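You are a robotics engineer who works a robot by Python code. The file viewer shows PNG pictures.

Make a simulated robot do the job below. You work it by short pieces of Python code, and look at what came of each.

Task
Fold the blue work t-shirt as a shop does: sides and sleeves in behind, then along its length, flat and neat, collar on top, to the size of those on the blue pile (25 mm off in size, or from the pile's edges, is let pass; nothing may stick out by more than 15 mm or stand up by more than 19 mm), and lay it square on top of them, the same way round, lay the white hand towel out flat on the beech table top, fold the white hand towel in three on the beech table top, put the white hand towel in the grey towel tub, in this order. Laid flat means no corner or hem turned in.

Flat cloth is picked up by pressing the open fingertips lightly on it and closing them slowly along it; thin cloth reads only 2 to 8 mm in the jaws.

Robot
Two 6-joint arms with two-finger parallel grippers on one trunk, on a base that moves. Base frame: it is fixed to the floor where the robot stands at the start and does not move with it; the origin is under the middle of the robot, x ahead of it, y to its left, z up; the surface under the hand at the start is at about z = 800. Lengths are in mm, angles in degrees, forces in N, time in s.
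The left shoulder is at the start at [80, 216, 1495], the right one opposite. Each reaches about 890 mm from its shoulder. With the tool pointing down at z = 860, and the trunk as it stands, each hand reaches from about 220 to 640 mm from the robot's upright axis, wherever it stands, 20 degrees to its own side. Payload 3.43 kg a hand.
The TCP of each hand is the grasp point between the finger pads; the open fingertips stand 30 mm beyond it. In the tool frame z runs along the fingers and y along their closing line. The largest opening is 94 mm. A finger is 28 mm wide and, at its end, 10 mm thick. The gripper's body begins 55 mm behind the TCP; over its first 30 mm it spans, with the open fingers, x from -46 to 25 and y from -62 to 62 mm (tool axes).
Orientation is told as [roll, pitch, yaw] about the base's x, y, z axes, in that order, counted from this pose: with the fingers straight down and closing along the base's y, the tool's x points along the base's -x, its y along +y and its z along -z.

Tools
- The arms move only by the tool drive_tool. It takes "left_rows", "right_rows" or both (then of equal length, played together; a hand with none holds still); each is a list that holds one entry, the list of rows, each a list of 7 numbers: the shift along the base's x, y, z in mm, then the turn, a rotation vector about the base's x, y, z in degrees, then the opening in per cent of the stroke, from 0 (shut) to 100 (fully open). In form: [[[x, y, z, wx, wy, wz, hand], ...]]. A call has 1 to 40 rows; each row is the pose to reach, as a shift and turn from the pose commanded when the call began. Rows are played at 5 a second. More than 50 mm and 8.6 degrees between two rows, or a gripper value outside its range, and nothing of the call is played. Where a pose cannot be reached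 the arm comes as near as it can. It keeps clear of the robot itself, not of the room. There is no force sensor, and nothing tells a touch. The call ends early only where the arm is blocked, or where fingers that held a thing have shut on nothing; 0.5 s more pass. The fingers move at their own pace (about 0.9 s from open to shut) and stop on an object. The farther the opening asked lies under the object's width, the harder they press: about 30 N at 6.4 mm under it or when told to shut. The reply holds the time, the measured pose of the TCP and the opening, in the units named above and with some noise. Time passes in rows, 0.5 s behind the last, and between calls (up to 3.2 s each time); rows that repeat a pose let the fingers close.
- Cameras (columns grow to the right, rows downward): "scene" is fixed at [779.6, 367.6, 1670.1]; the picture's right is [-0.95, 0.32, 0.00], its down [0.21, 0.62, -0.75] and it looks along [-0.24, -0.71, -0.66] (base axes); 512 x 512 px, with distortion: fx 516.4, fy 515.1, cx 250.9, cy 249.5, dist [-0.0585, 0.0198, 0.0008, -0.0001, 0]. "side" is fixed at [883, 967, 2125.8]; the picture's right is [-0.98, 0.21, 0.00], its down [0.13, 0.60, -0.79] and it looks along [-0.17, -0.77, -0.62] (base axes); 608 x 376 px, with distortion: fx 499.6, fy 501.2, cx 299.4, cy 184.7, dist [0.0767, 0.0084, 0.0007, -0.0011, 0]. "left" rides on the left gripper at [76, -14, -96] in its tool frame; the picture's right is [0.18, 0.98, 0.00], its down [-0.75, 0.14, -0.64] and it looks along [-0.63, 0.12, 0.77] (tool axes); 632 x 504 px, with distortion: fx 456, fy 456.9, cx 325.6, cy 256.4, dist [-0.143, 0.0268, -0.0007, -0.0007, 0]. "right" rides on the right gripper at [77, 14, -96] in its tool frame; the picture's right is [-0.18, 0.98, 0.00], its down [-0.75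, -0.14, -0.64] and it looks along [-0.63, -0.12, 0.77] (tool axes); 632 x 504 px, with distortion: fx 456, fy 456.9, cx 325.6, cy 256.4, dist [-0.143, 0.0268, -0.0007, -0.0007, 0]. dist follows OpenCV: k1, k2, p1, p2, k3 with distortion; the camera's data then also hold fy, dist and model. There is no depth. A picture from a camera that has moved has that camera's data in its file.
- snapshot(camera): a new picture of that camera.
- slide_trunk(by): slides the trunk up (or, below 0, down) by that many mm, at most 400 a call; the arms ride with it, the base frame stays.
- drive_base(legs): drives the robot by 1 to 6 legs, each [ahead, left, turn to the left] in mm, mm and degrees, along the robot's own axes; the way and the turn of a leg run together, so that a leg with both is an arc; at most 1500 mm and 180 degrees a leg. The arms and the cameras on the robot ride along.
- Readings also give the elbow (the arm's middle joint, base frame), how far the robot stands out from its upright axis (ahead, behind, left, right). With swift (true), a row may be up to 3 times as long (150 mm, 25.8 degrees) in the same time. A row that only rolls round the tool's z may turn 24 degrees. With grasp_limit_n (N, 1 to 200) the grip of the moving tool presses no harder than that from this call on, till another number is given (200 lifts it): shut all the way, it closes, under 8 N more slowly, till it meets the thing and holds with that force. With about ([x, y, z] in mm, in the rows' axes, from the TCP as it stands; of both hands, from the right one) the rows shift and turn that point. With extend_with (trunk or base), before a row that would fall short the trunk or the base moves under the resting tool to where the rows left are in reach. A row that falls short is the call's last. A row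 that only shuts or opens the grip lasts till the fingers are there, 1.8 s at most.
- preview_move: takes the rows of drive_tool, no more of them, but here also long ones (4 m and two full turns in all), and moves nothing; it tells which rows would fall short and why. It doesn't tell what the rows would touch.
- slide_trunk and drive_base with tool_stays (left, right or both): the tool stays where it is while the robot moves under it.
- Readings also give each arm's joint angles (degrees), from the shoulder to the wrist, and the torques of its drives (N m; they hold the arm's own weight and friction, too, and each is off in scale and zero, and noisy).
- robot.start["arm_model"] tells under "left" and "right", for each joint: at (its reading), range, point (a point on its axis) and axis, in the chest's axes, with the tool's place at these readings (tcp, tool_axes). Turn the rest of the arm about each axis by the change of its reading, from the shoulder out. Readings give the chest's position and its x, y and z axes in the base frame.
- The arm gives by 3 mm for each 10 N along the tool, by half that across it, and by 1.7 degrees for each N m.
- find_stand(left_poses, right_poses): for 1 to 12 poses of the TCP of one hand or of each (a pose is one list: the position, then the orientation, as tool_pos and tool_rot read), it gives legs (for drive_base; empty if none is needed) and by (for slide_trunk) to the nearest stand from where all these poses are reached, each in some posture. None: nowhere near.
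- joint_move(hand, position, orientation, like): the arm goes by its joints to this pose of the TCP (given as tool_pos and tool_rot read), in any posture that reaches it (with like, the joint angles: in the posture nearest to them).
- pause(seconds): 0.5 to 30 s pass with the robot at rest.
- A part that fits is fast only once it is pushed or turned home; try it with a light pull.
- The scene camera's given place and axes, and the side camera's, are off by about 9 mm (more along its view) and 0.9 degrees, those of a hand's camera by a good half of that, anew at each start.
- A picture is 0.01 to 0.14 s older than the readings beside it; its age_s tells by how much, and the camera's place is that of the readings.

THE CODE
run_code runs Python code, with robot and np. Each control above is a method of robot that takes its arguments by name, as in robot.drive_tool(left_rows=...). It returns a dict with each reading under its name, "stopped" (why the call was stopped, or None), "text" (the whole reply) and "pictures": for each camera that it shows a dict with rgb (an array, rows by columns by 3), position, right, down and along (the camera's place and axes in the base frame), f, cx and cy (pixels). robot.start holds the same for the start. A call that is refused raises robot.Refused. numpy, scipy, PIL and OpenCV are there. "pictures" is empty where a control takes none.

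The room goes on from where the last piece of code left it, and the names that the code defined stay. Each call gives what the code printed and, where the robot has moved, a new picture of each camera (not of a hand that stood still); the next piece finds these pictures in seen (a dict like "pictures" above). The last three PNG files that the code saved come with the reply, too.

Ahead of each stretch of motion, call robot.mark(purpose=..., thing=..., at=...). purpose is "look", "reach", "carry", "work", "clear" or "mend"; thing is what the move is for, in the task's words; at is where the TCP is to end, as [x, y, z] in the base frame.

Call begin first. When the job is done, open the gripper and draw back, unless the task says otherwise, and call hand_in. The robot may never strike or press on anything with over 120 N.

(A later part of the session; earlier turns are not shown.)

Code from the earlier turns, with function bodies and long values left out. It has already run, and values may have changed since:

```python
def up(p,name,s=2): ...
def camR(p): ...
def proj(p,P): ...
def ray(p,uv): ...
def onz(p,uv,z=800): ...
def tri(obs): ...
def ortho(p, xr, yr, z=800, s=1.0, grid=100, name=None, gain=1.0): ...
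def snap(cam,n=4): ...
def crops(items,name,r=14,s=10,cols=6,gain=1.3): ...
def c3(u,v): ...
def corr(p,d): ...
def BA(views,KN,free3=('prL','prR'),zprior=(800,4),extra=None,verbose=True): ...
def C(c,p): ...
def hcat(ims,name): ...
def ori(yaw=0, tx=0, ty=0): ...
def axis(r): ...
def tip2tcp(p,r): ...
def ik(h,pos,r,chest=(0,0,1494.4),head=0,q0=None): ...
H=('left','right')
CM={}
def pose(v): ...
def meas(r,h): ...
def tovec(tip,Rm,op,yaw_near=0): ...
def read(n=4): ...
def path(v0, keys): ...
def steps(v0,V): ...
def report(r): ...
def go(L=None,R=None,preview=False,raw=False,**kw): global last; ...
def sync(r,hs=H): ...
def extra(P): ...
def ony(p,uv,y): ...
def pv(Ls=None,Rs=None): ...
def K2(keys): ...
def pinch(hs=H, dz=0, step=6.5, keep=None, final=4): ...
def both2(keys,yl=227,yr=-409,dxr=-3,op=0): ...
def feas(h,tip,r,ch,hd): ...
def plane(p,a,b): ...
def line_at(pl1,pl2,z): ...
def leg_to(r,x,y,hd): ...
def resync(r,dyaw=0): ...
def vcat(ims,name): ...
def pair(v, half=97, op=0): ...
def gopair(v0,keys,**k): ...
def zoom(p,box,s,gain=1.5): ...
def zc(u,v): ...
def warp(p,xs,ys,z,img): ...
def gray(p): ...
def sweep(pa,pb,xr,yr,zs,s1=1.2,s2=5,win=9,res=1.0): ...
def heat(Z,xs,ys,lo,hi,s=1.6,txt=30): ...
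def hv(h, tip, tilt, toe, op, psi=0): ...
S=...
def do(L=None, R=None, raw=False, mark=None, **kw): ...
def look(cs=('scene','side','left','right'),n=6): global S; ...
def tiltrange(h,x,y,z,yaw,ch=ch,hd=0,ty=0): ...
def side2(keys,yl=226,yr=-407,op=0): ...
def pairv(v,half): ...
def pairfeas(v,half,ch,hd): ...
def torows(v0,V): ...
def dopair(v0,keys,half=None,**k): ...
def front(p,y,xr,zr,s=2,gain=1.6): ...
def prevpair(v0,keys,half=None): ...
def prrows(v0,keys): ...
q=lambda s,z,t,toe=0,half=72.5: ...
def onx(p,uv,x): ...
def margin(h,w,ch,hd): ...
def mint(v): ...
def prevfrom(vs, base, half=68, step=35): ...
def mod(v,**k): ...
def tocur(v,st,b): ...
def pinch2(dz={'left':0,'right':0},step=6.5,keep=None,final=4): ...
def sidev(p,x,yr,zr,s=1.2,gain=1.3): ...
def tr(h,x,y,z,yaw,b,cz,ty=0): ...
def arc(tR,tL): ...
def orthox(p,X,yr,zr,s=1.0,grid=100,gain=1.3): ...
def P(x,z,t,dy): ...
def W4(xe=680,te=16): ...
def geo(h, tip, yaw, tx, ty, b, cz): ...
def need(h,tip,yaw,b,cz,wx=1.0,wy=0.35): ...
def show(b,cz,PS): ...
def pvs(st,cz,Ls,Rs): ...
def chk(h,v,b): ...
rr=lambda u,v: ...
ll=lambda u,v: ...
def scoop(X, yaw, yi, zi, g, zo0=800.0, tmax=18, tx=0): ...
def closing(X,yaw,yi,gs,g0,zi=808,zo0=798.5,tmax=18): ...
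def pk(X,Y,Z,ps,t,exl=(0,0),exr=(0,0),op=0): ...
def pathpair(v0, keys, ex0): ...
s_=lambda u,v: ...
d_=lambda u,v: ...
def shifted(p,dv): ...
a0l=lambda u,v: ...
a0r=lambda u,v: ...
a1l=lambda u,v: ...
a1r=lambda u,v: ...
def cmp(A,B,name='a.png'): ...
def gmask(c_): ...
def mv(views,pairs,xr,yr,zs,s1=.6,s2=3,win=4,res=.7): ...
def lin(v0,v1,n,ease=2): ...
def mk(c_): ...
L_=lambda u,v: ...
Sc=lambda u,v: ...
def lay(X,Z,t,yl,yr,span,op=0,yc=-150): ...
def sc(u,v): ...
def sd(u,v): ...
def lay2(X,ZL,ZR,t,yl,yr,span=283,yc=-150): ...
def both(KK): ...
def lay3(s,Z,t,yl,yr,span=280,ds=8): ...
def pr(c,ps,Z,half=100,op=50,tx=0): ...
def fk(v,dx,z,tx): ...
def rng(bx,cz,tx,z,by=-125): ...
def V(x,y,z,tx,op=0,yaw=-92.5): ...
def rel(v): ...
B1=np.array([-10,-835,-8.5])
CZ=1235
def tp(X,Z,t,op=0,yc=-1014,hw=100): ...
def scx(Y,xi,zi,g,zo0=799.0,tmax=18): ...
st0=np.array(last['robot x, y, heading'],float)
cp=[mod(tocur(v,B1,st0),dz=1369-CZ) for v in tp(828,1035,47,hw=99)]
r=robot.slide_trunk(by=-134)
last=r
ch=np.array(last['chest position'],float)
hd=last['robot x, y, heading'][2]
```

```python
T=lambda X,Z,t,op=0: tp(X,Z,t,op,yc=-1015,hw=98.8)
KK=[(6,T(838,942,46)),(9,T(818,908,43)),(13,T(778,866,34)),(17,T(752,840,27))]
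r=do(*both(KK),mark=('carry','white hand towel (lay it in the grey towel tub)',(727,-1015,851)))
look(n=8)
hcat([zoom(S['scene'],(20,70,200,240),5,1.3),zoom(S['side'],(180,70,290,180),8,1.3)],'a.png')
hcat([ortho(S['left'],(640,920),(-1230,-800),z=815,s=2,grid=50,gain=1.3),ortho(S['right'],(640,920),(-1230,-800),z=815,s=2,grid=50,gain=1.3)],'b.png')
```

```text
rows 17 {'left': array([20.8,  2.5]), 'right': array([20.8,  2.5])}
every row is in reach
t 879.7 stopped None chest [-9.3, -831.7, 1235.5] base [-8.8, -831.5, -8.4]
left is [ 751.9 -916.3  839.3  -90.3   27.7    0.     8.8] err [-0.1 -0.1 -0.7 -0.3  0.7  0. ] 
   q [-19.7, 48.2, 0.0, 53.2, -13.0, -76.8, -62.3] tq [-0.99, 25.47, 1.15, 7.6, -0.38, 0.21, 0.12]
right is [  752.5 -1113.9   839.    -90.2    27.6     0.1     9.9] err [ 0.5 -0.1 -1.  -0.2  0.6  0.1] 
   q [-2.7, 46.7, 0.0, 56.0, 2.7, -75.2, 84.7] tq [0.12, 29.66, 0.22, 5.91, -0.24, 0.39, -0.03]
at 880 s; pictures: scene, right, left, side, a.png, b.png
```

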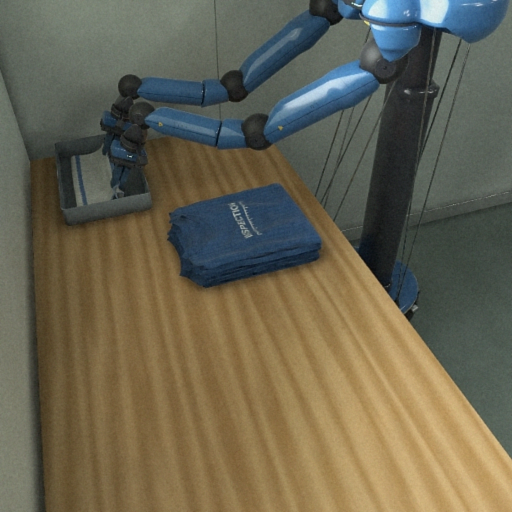

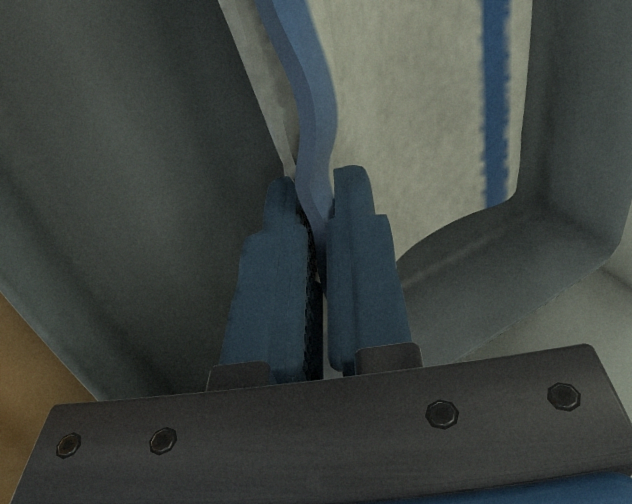

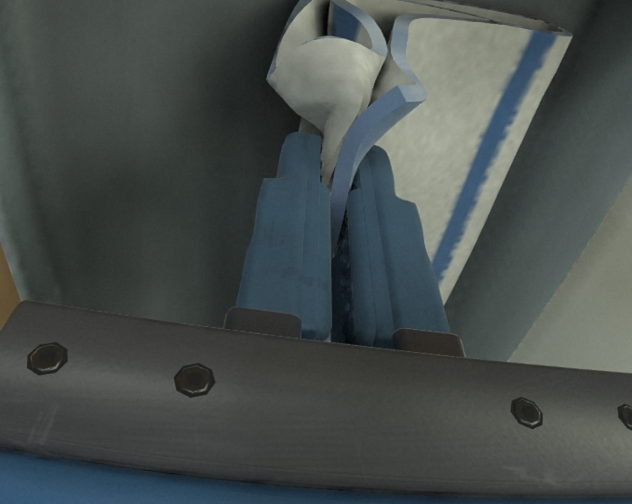

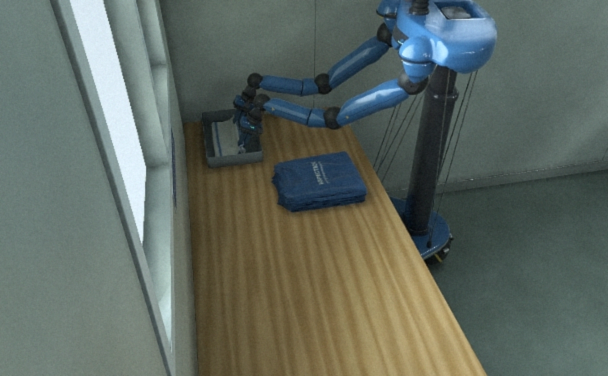

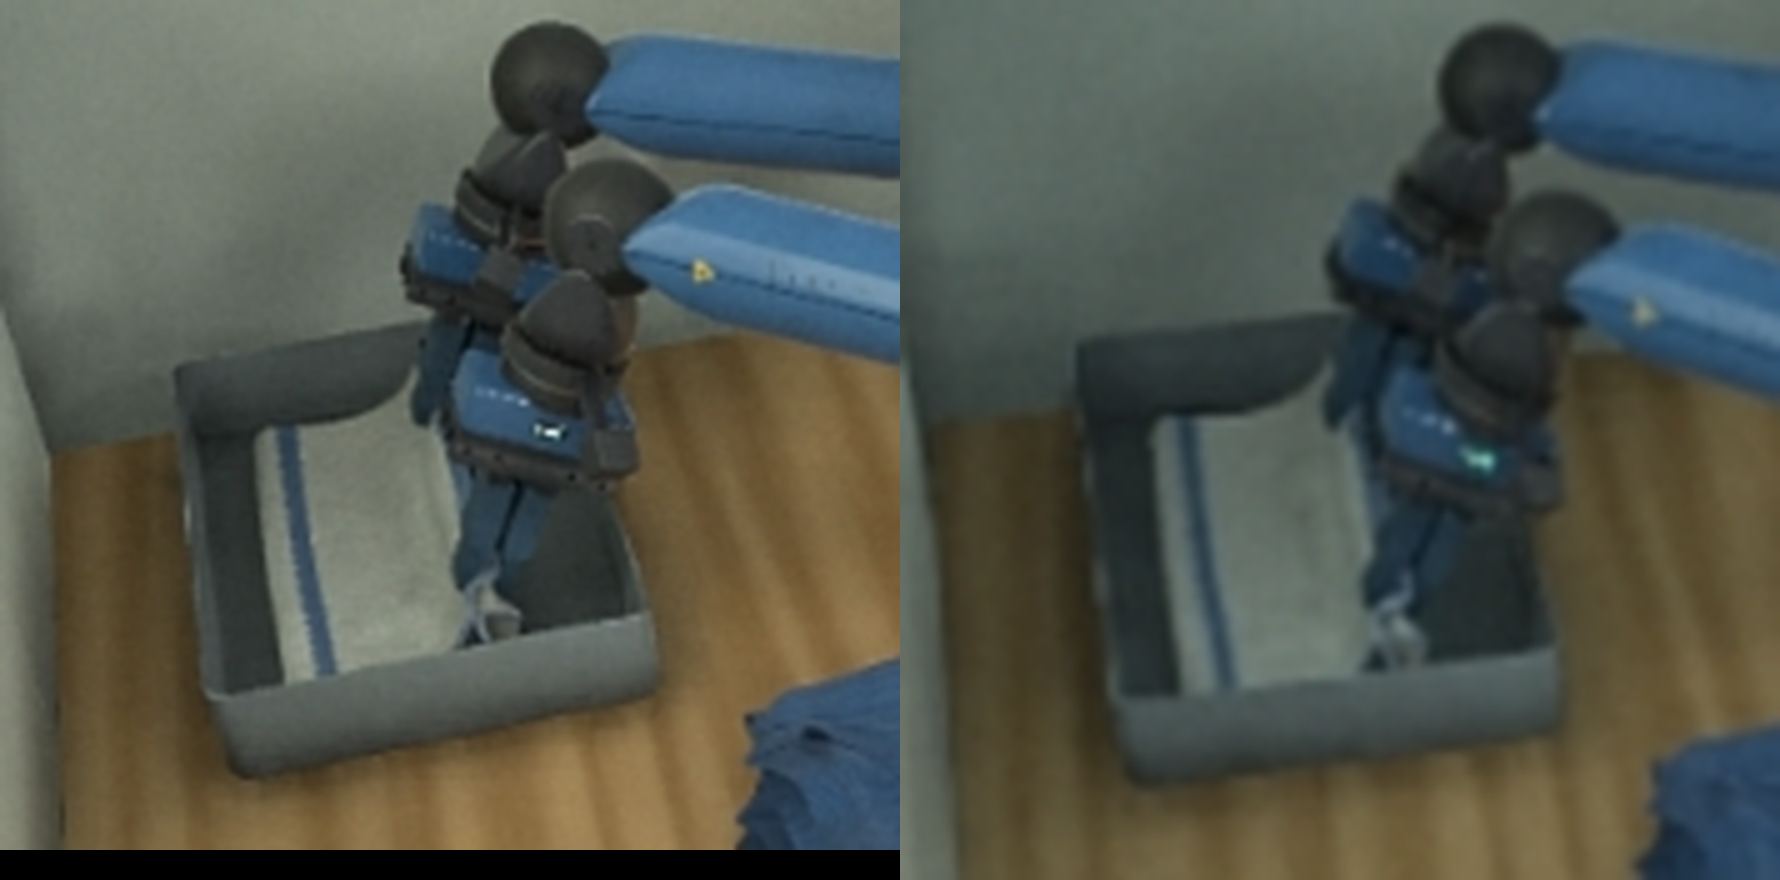

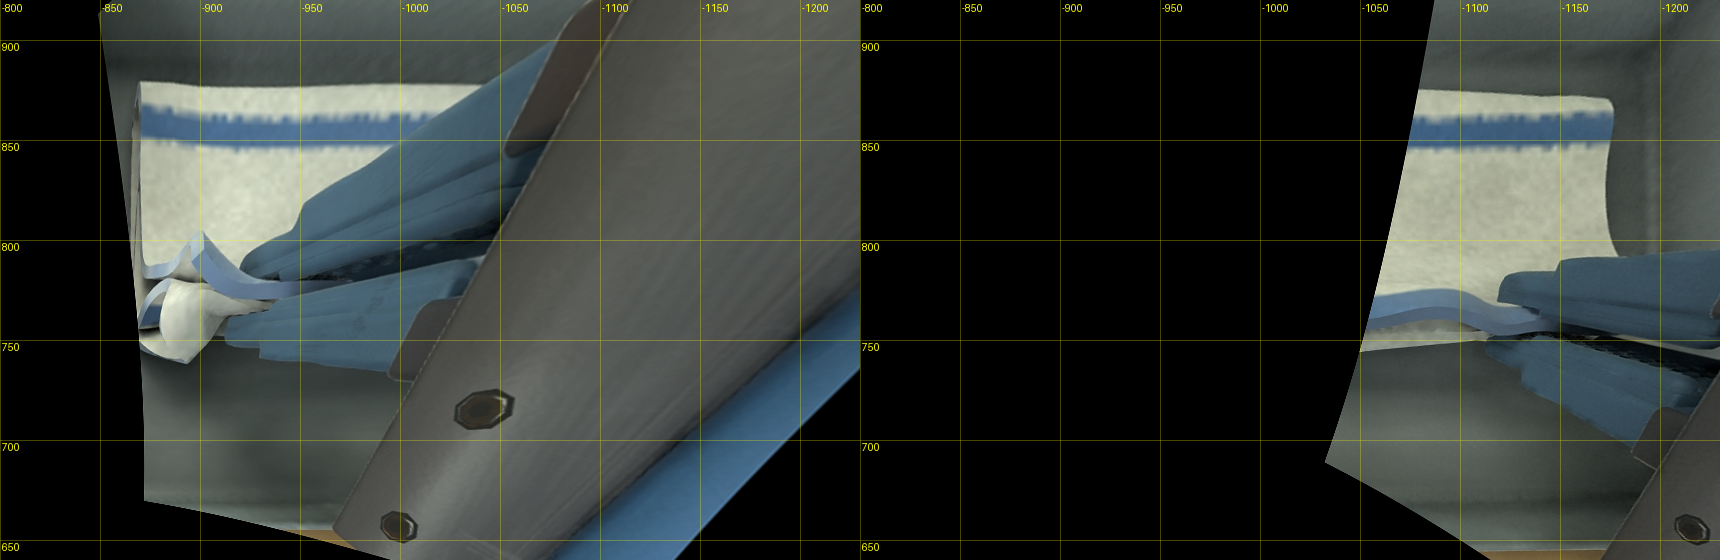

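```python
KK=[(4,T(741,823,23)),(5,T(741,823,23,20)),(6,T(741,824,23,30)),(8,T(741,826,23,38)),(11,T(743,862,24,40)),(16,T(742,930,26,44))]
r=do(*both(KK),mark=('clear','white hand towel (let go in the grey towel tub)',(729,-1015,957)))
look(n=8)
hcat([zoom(S['scene'],(20,70,200,240),5,1.3),zoom(S['side'],(180,70,290,180),8,1.3)],'a.png')
hcat([ortho(S['left'],(640,920),(-1230,-800),z=815,s=2,grid=50,gain=1.3),ortho(S['right'],(640,920),(-1230,-800),z=815,s=2,grid=50,gain=1.3)],'b.png')
```

```text
rows 16 {'left': array([17.8,  1.4]), 'right': array([17.8,  1.4])}
every row is in reach
t 884.0 stopped None chest [-9.2, -831.7, 1235.4] base [-8.8, -831.5, -8.4]
left is [ 741.9 -916.1  929.1  -90.2   26.1   -0.2   43.9] err [-0.1  0.1 -0.9 -0.2  0.1 -0.2] 
   q [-19.8, 51.3, 0.0, 64.0, -11.7, -91.8, -65.0] tq [-1.68, 26.62, 1.11, 6.71, -0.22, 0.45, 0.13]
right is [  742.6 -1114.2   928.8   -90.2    26.1    -0.1    44. ] err [ 0.6 -0.4 -1.2 -0.2  0.1 -0.1] 
   q [-2.7, 50.1, 0.0, 66.4, 2.2, -90.5, 85.3] tq [-0.41, 28.61, 0.09, 5.55, 0.1, 0.52, -0.08]
at 884 s; pictures: scene, right, left, side, a.png, b.png
```

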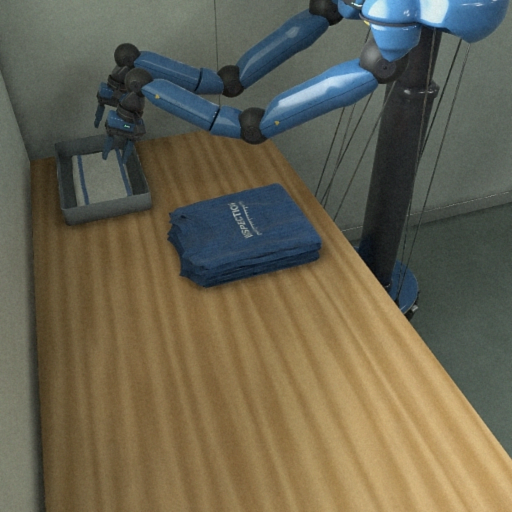

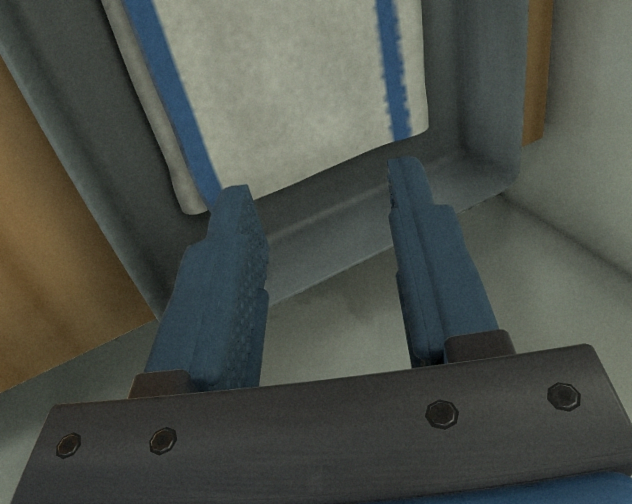

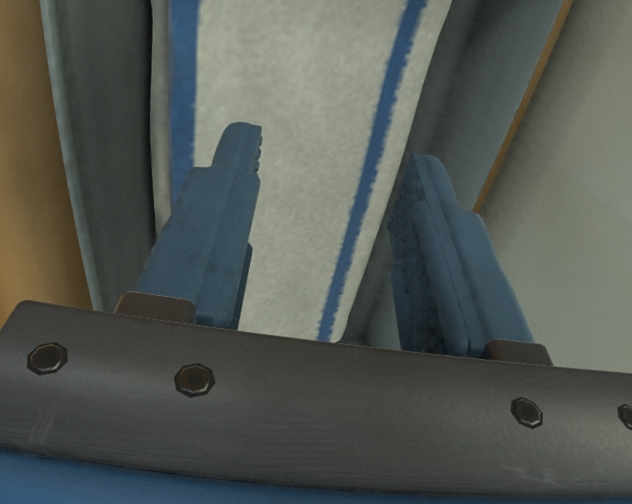

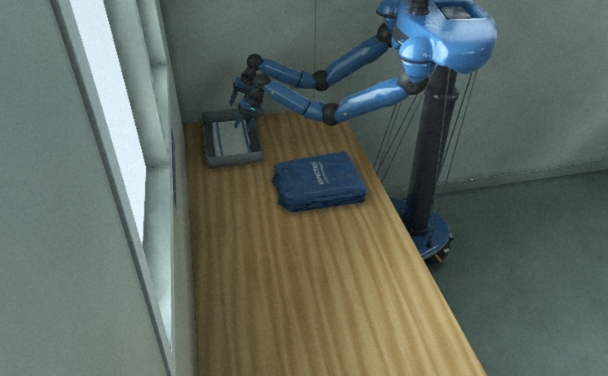

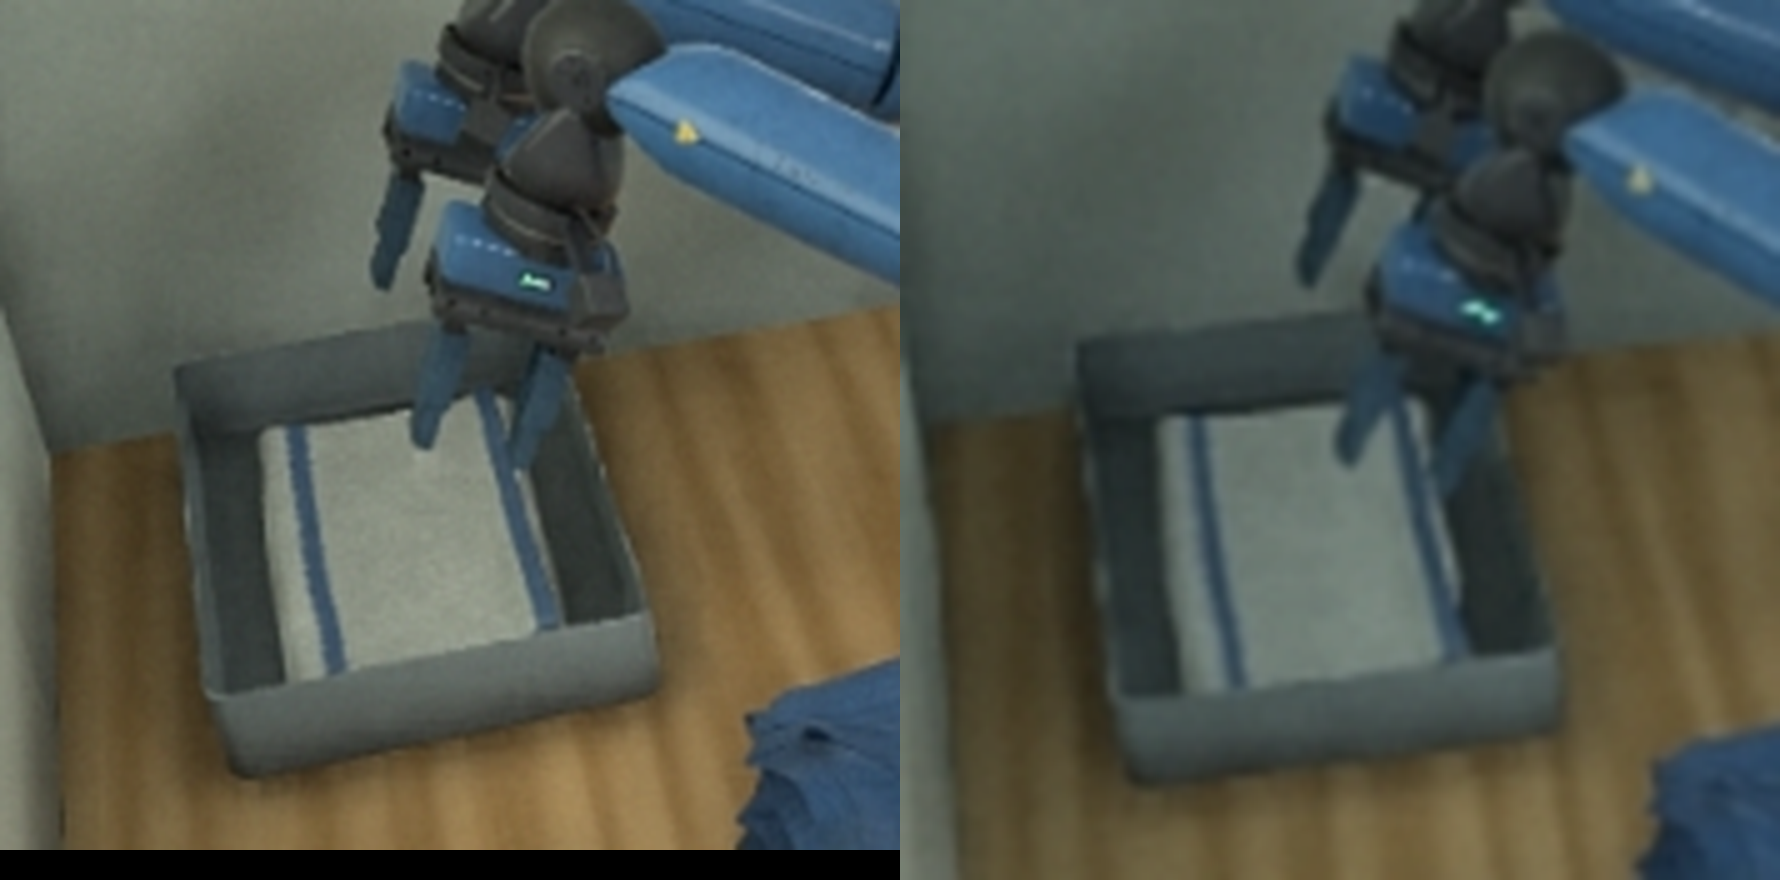

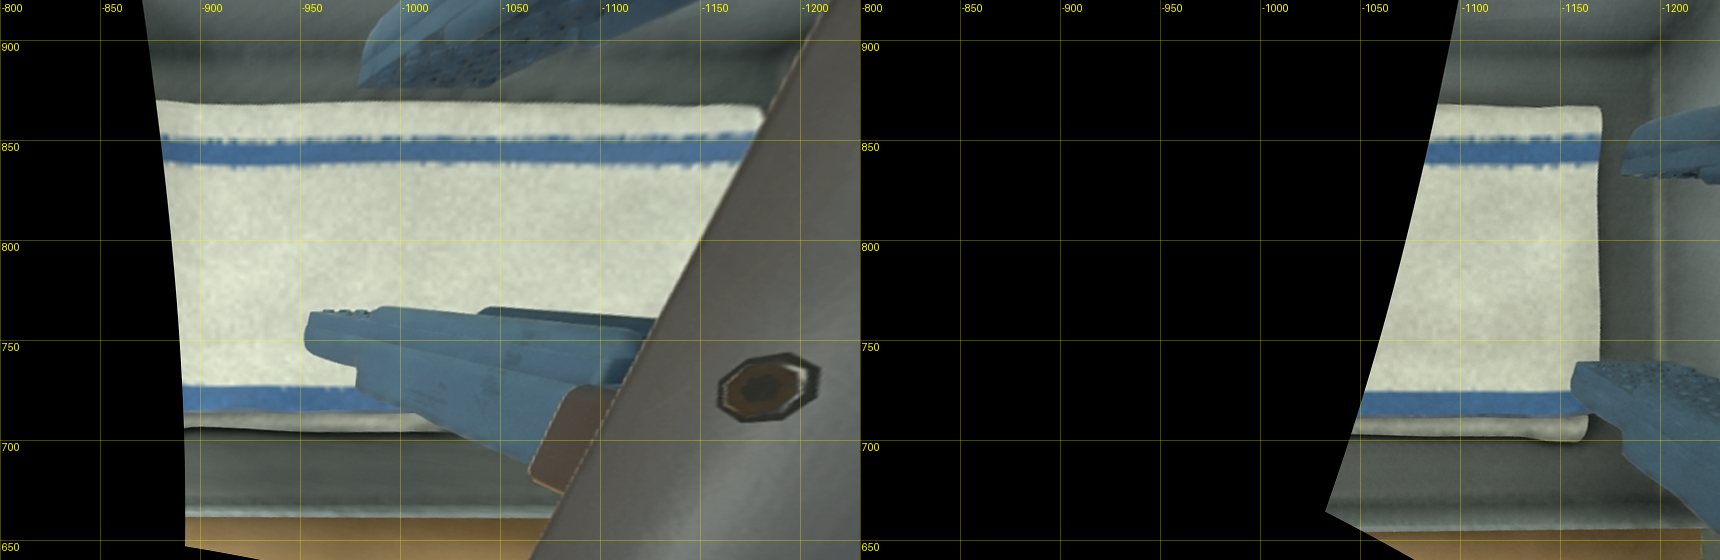

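```python
robot.mark(purpose='clear',thing='white hand towel (draw back from the tub)',at=[729,-1015,1177])
r=robot.slide_trunk(by=220); print(r['stopped']); last=r; resync(r,0); report(r)
look(n=8)
hcat([ortho(S['left'],(640,920),(-1230,-800),z=815,s=2,grid=50,gain=1.3),ortho(S['right'],(640,920),(-1230,-800),z=815,s=2,grid=50,gain=1.3)],'b.png')
```

```text
None
{'left': array([ 742.8, -916.3, 1148.4,  -90.2,   26. ,   -0.2,   44. ]), 'right': array([  742.9, -1114.1,  1148.1,   -90.2,    26.1,    -0.1,    44. ])}
t 887.3 stopped None chest [-8.8, -831.8, 1454.9] base [-8.8, -831.5, -8.4]
left is [ 742.8 -916.3 1148.4  -90.2   26.    -0.2   43.9] err [0. 0. 0. 0. 0. 0.] 
   q [-19.8, 51.5, 0.0, 63.7, -11.7, -91.7, -65.0] tq [-1.62, 26.64, 1.01, 7.27, -0.19, 0.29, 0.06]
right is [  742.9 -1114.1  1148.1   -90.2    26.1    -0.1    44. ] err [0. 0. 0. 0. 0. 0.] 
   q [-2.8, 50.1, 0.0, 66.3, 2.2, -90.5, 85.3] tq [-0.51, 30.02, 0.26, 6.06, 0.06, 0.37, -0.07]
at 887 s; pictures: scene, right, left, side, b.png
```

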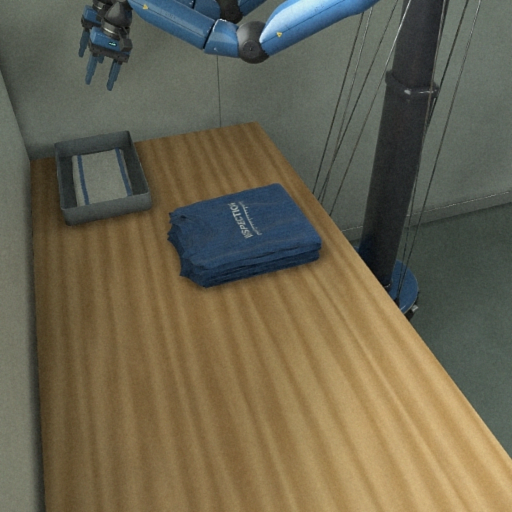

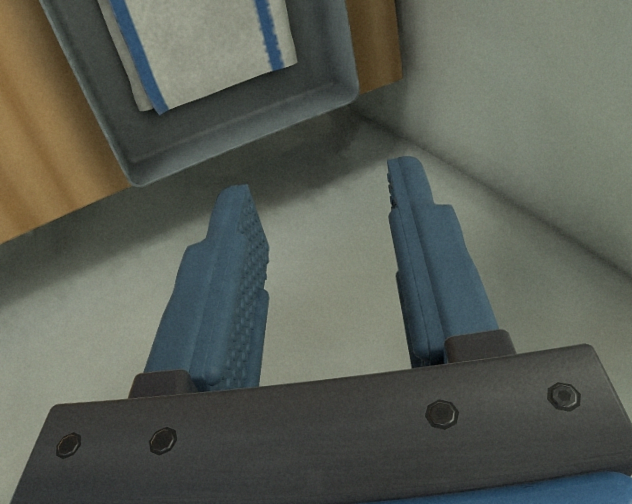

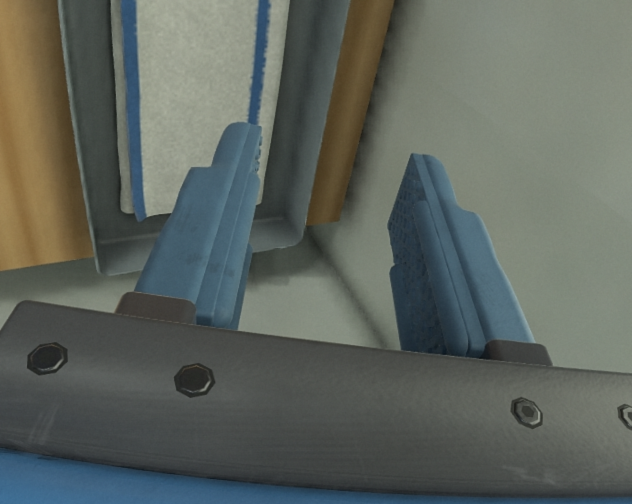

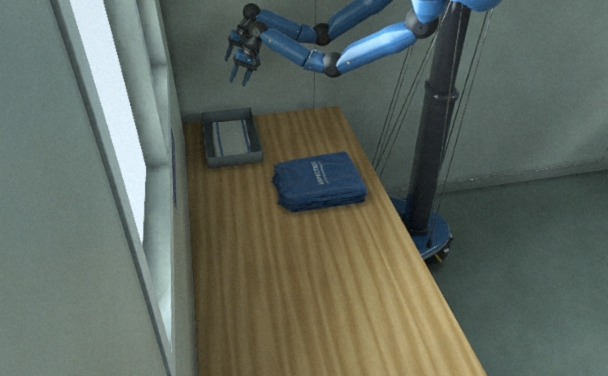

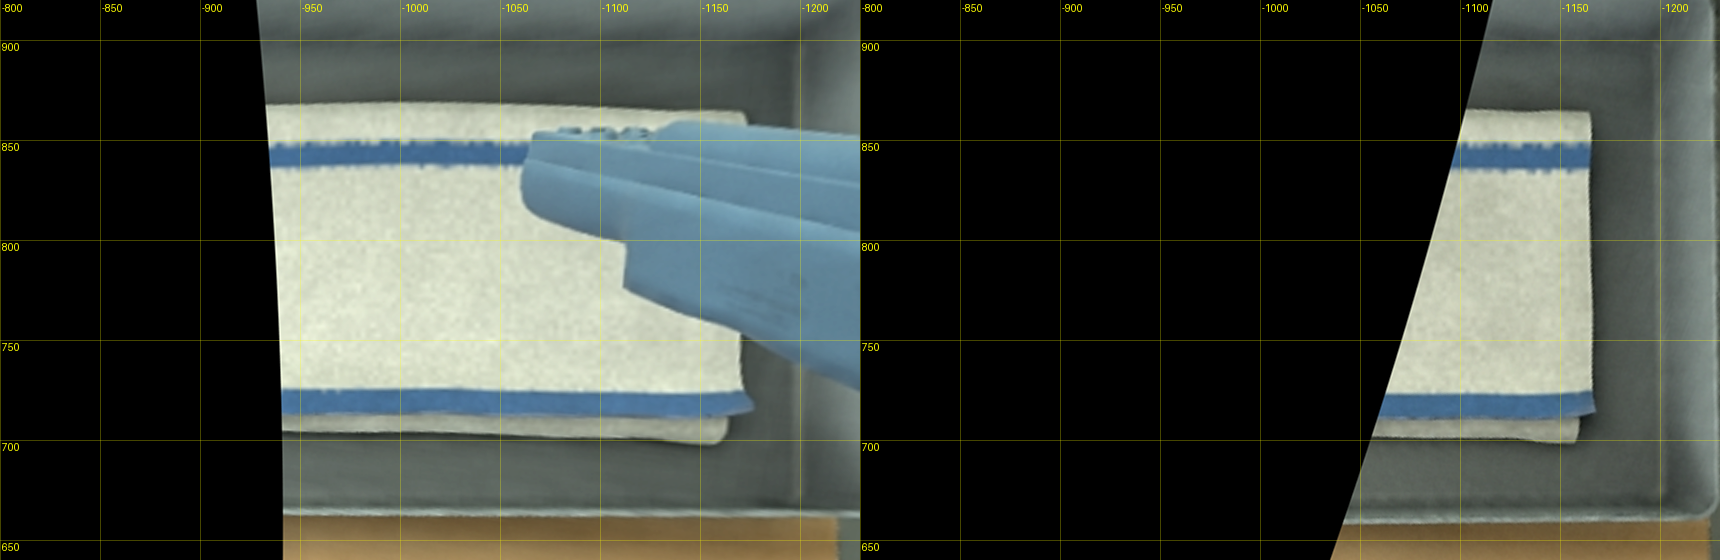

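```python
lE=V(610,-745,1120,36,94,-90); rE=V(565,-1090,1120,36,94,-94)
r=do([(12,lE)],[(12,rE)],mark=('clear','white hand towel (hands open and drawn back)',(570,-917,1144)))
look(n=10)
hcat([ortho(S['left'],(640,920),(-1230,-800),z=817,s=2.5,grid=50,gain=1.3)],'b.png')
hcat([ortho(S['scene'],(240,700),(-800,-420),z=858,s=2,grid=50,gain=1.9),ortho(S['side'],(240,700),(-800,-420),z=858,s=2,grid=50,gain=1.9)],'a.png')
```

```text
rows 12 {'left': array([27.4,  1.2]), 'right': array([23.1,  1.3])}
every row is in reach
t 890.3 stopped None chest [-9.1, -831.7, 1455.0] base [-8.8, -831.5, -8.4]
left is [ 609.7 -744.7 1120.6  -90.    36.     0.    94. ] err [-0.3  0.3  0.6 -0.  -0.   0. ] 
   q [-9.1, 15.8, 0.0, 118.3, -10.2, -99.2, -77.5] tq [-1.96, 16.76, 1.07, 5.92, -0.2, 0.51, 0.15]
right is [  564.5 -1090.4  1120.6   -93.9    36.      0.1    94. ] err [-0.5 -0.4  0.6  0.1 -0.   0.1] 
   q [-3.1, 15.9, 0.0, 118.2, 3.1, -98.2, 90.3] tq [-0.37, 17.94, 0.4, 4.99, 0.1, 0.51, -0.08]
at 890 s; pictures: scene, right, left, side, b.png, a.png
```

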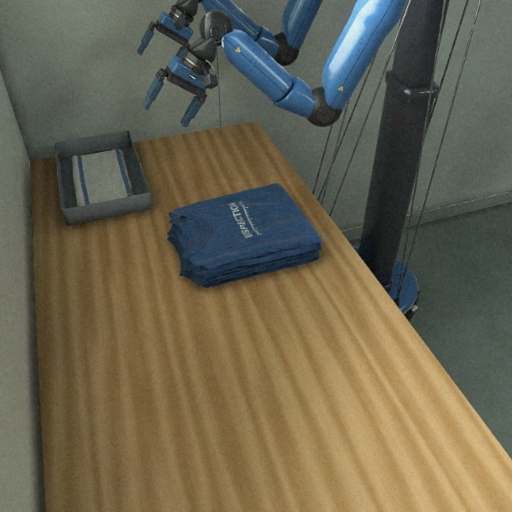

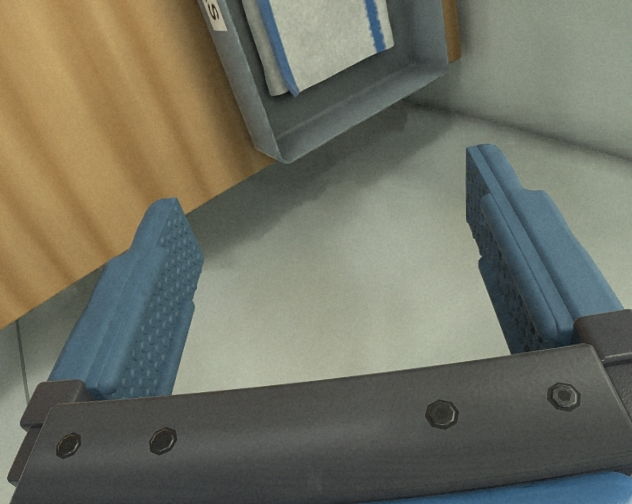

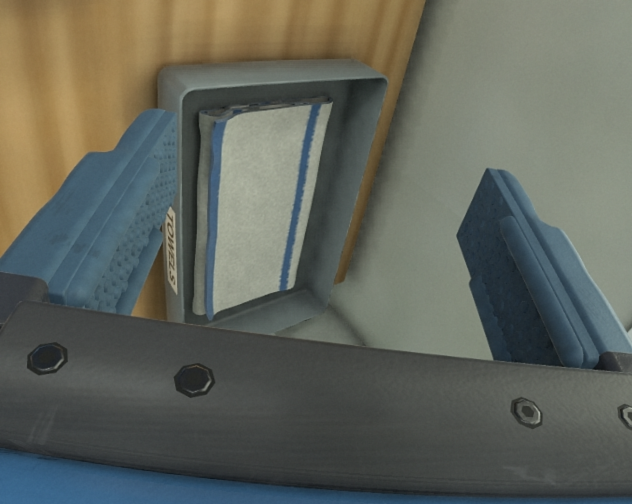

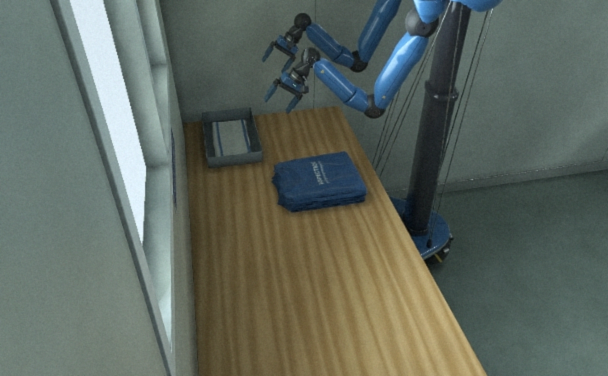

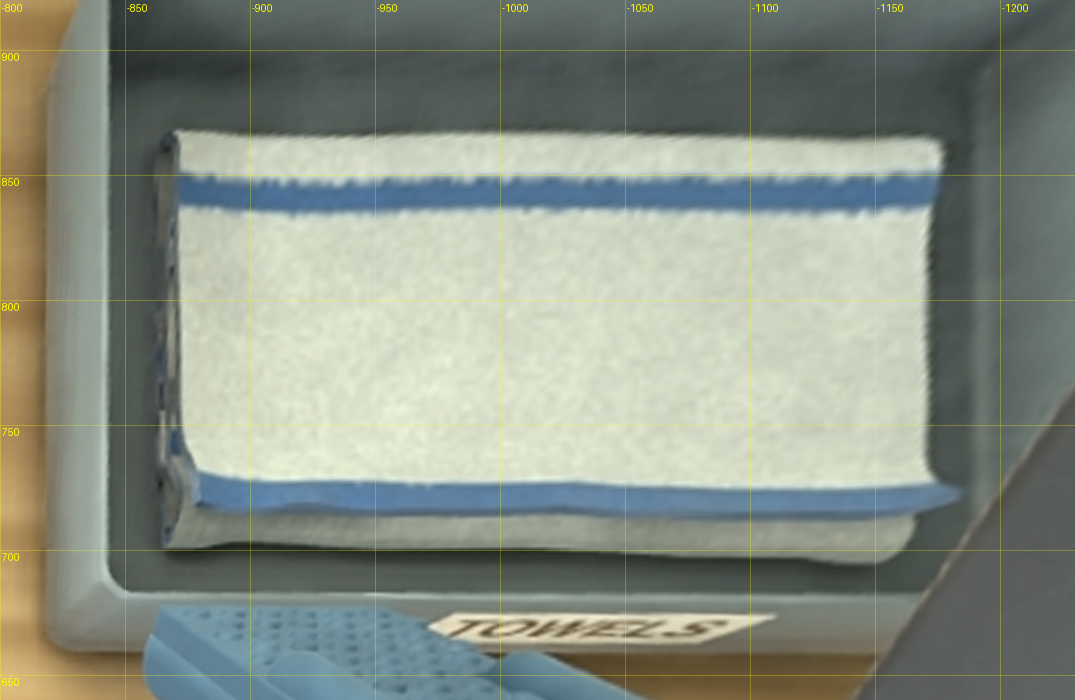

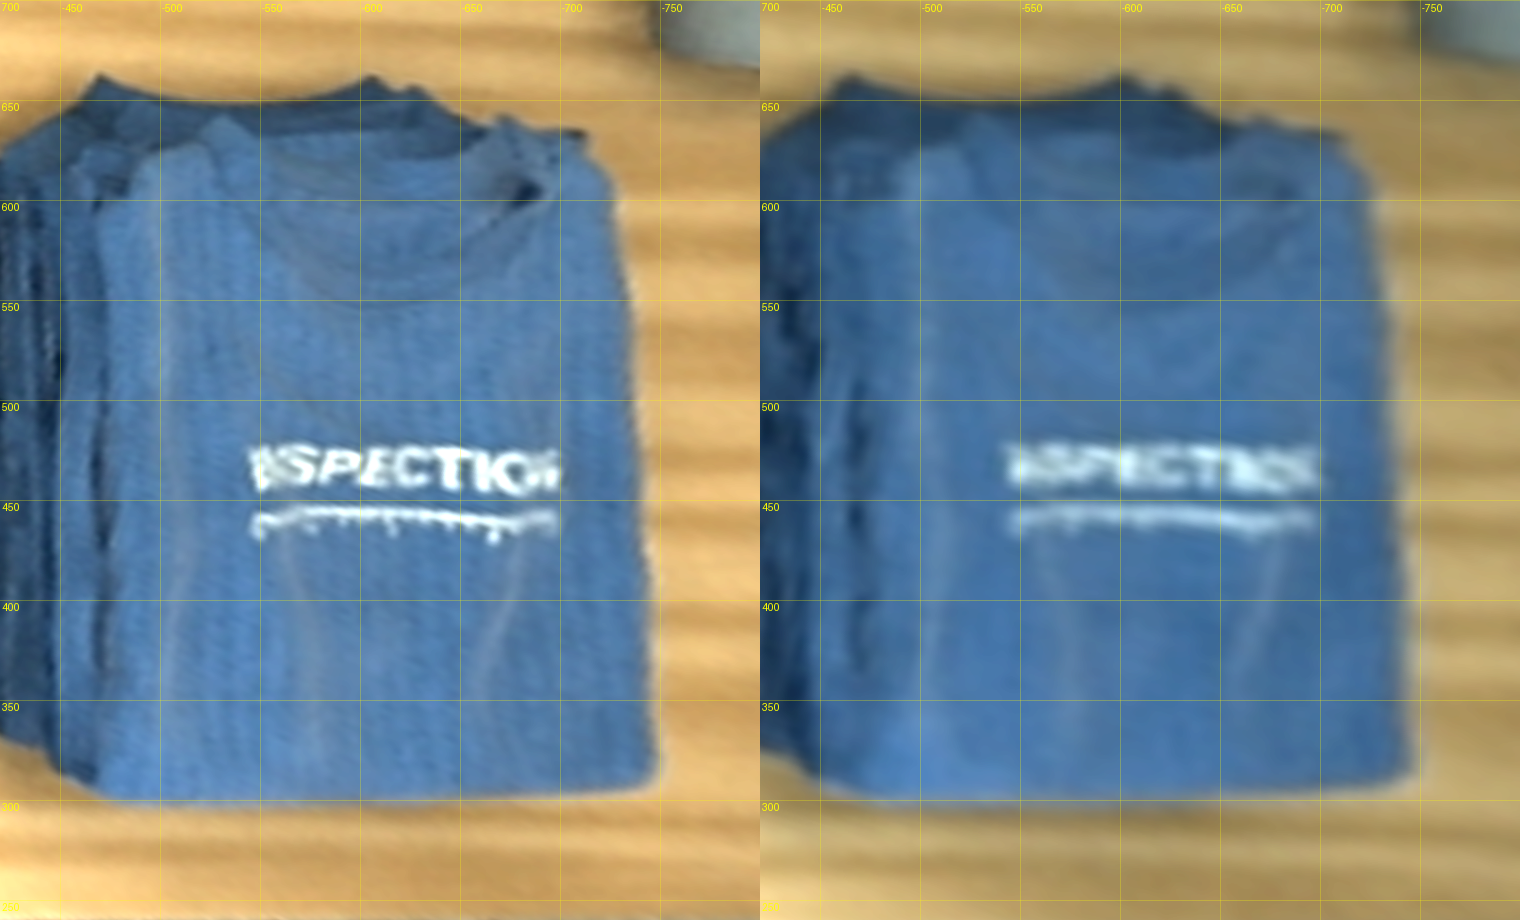

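Request:
hand_in()

```text
Handed in.
```

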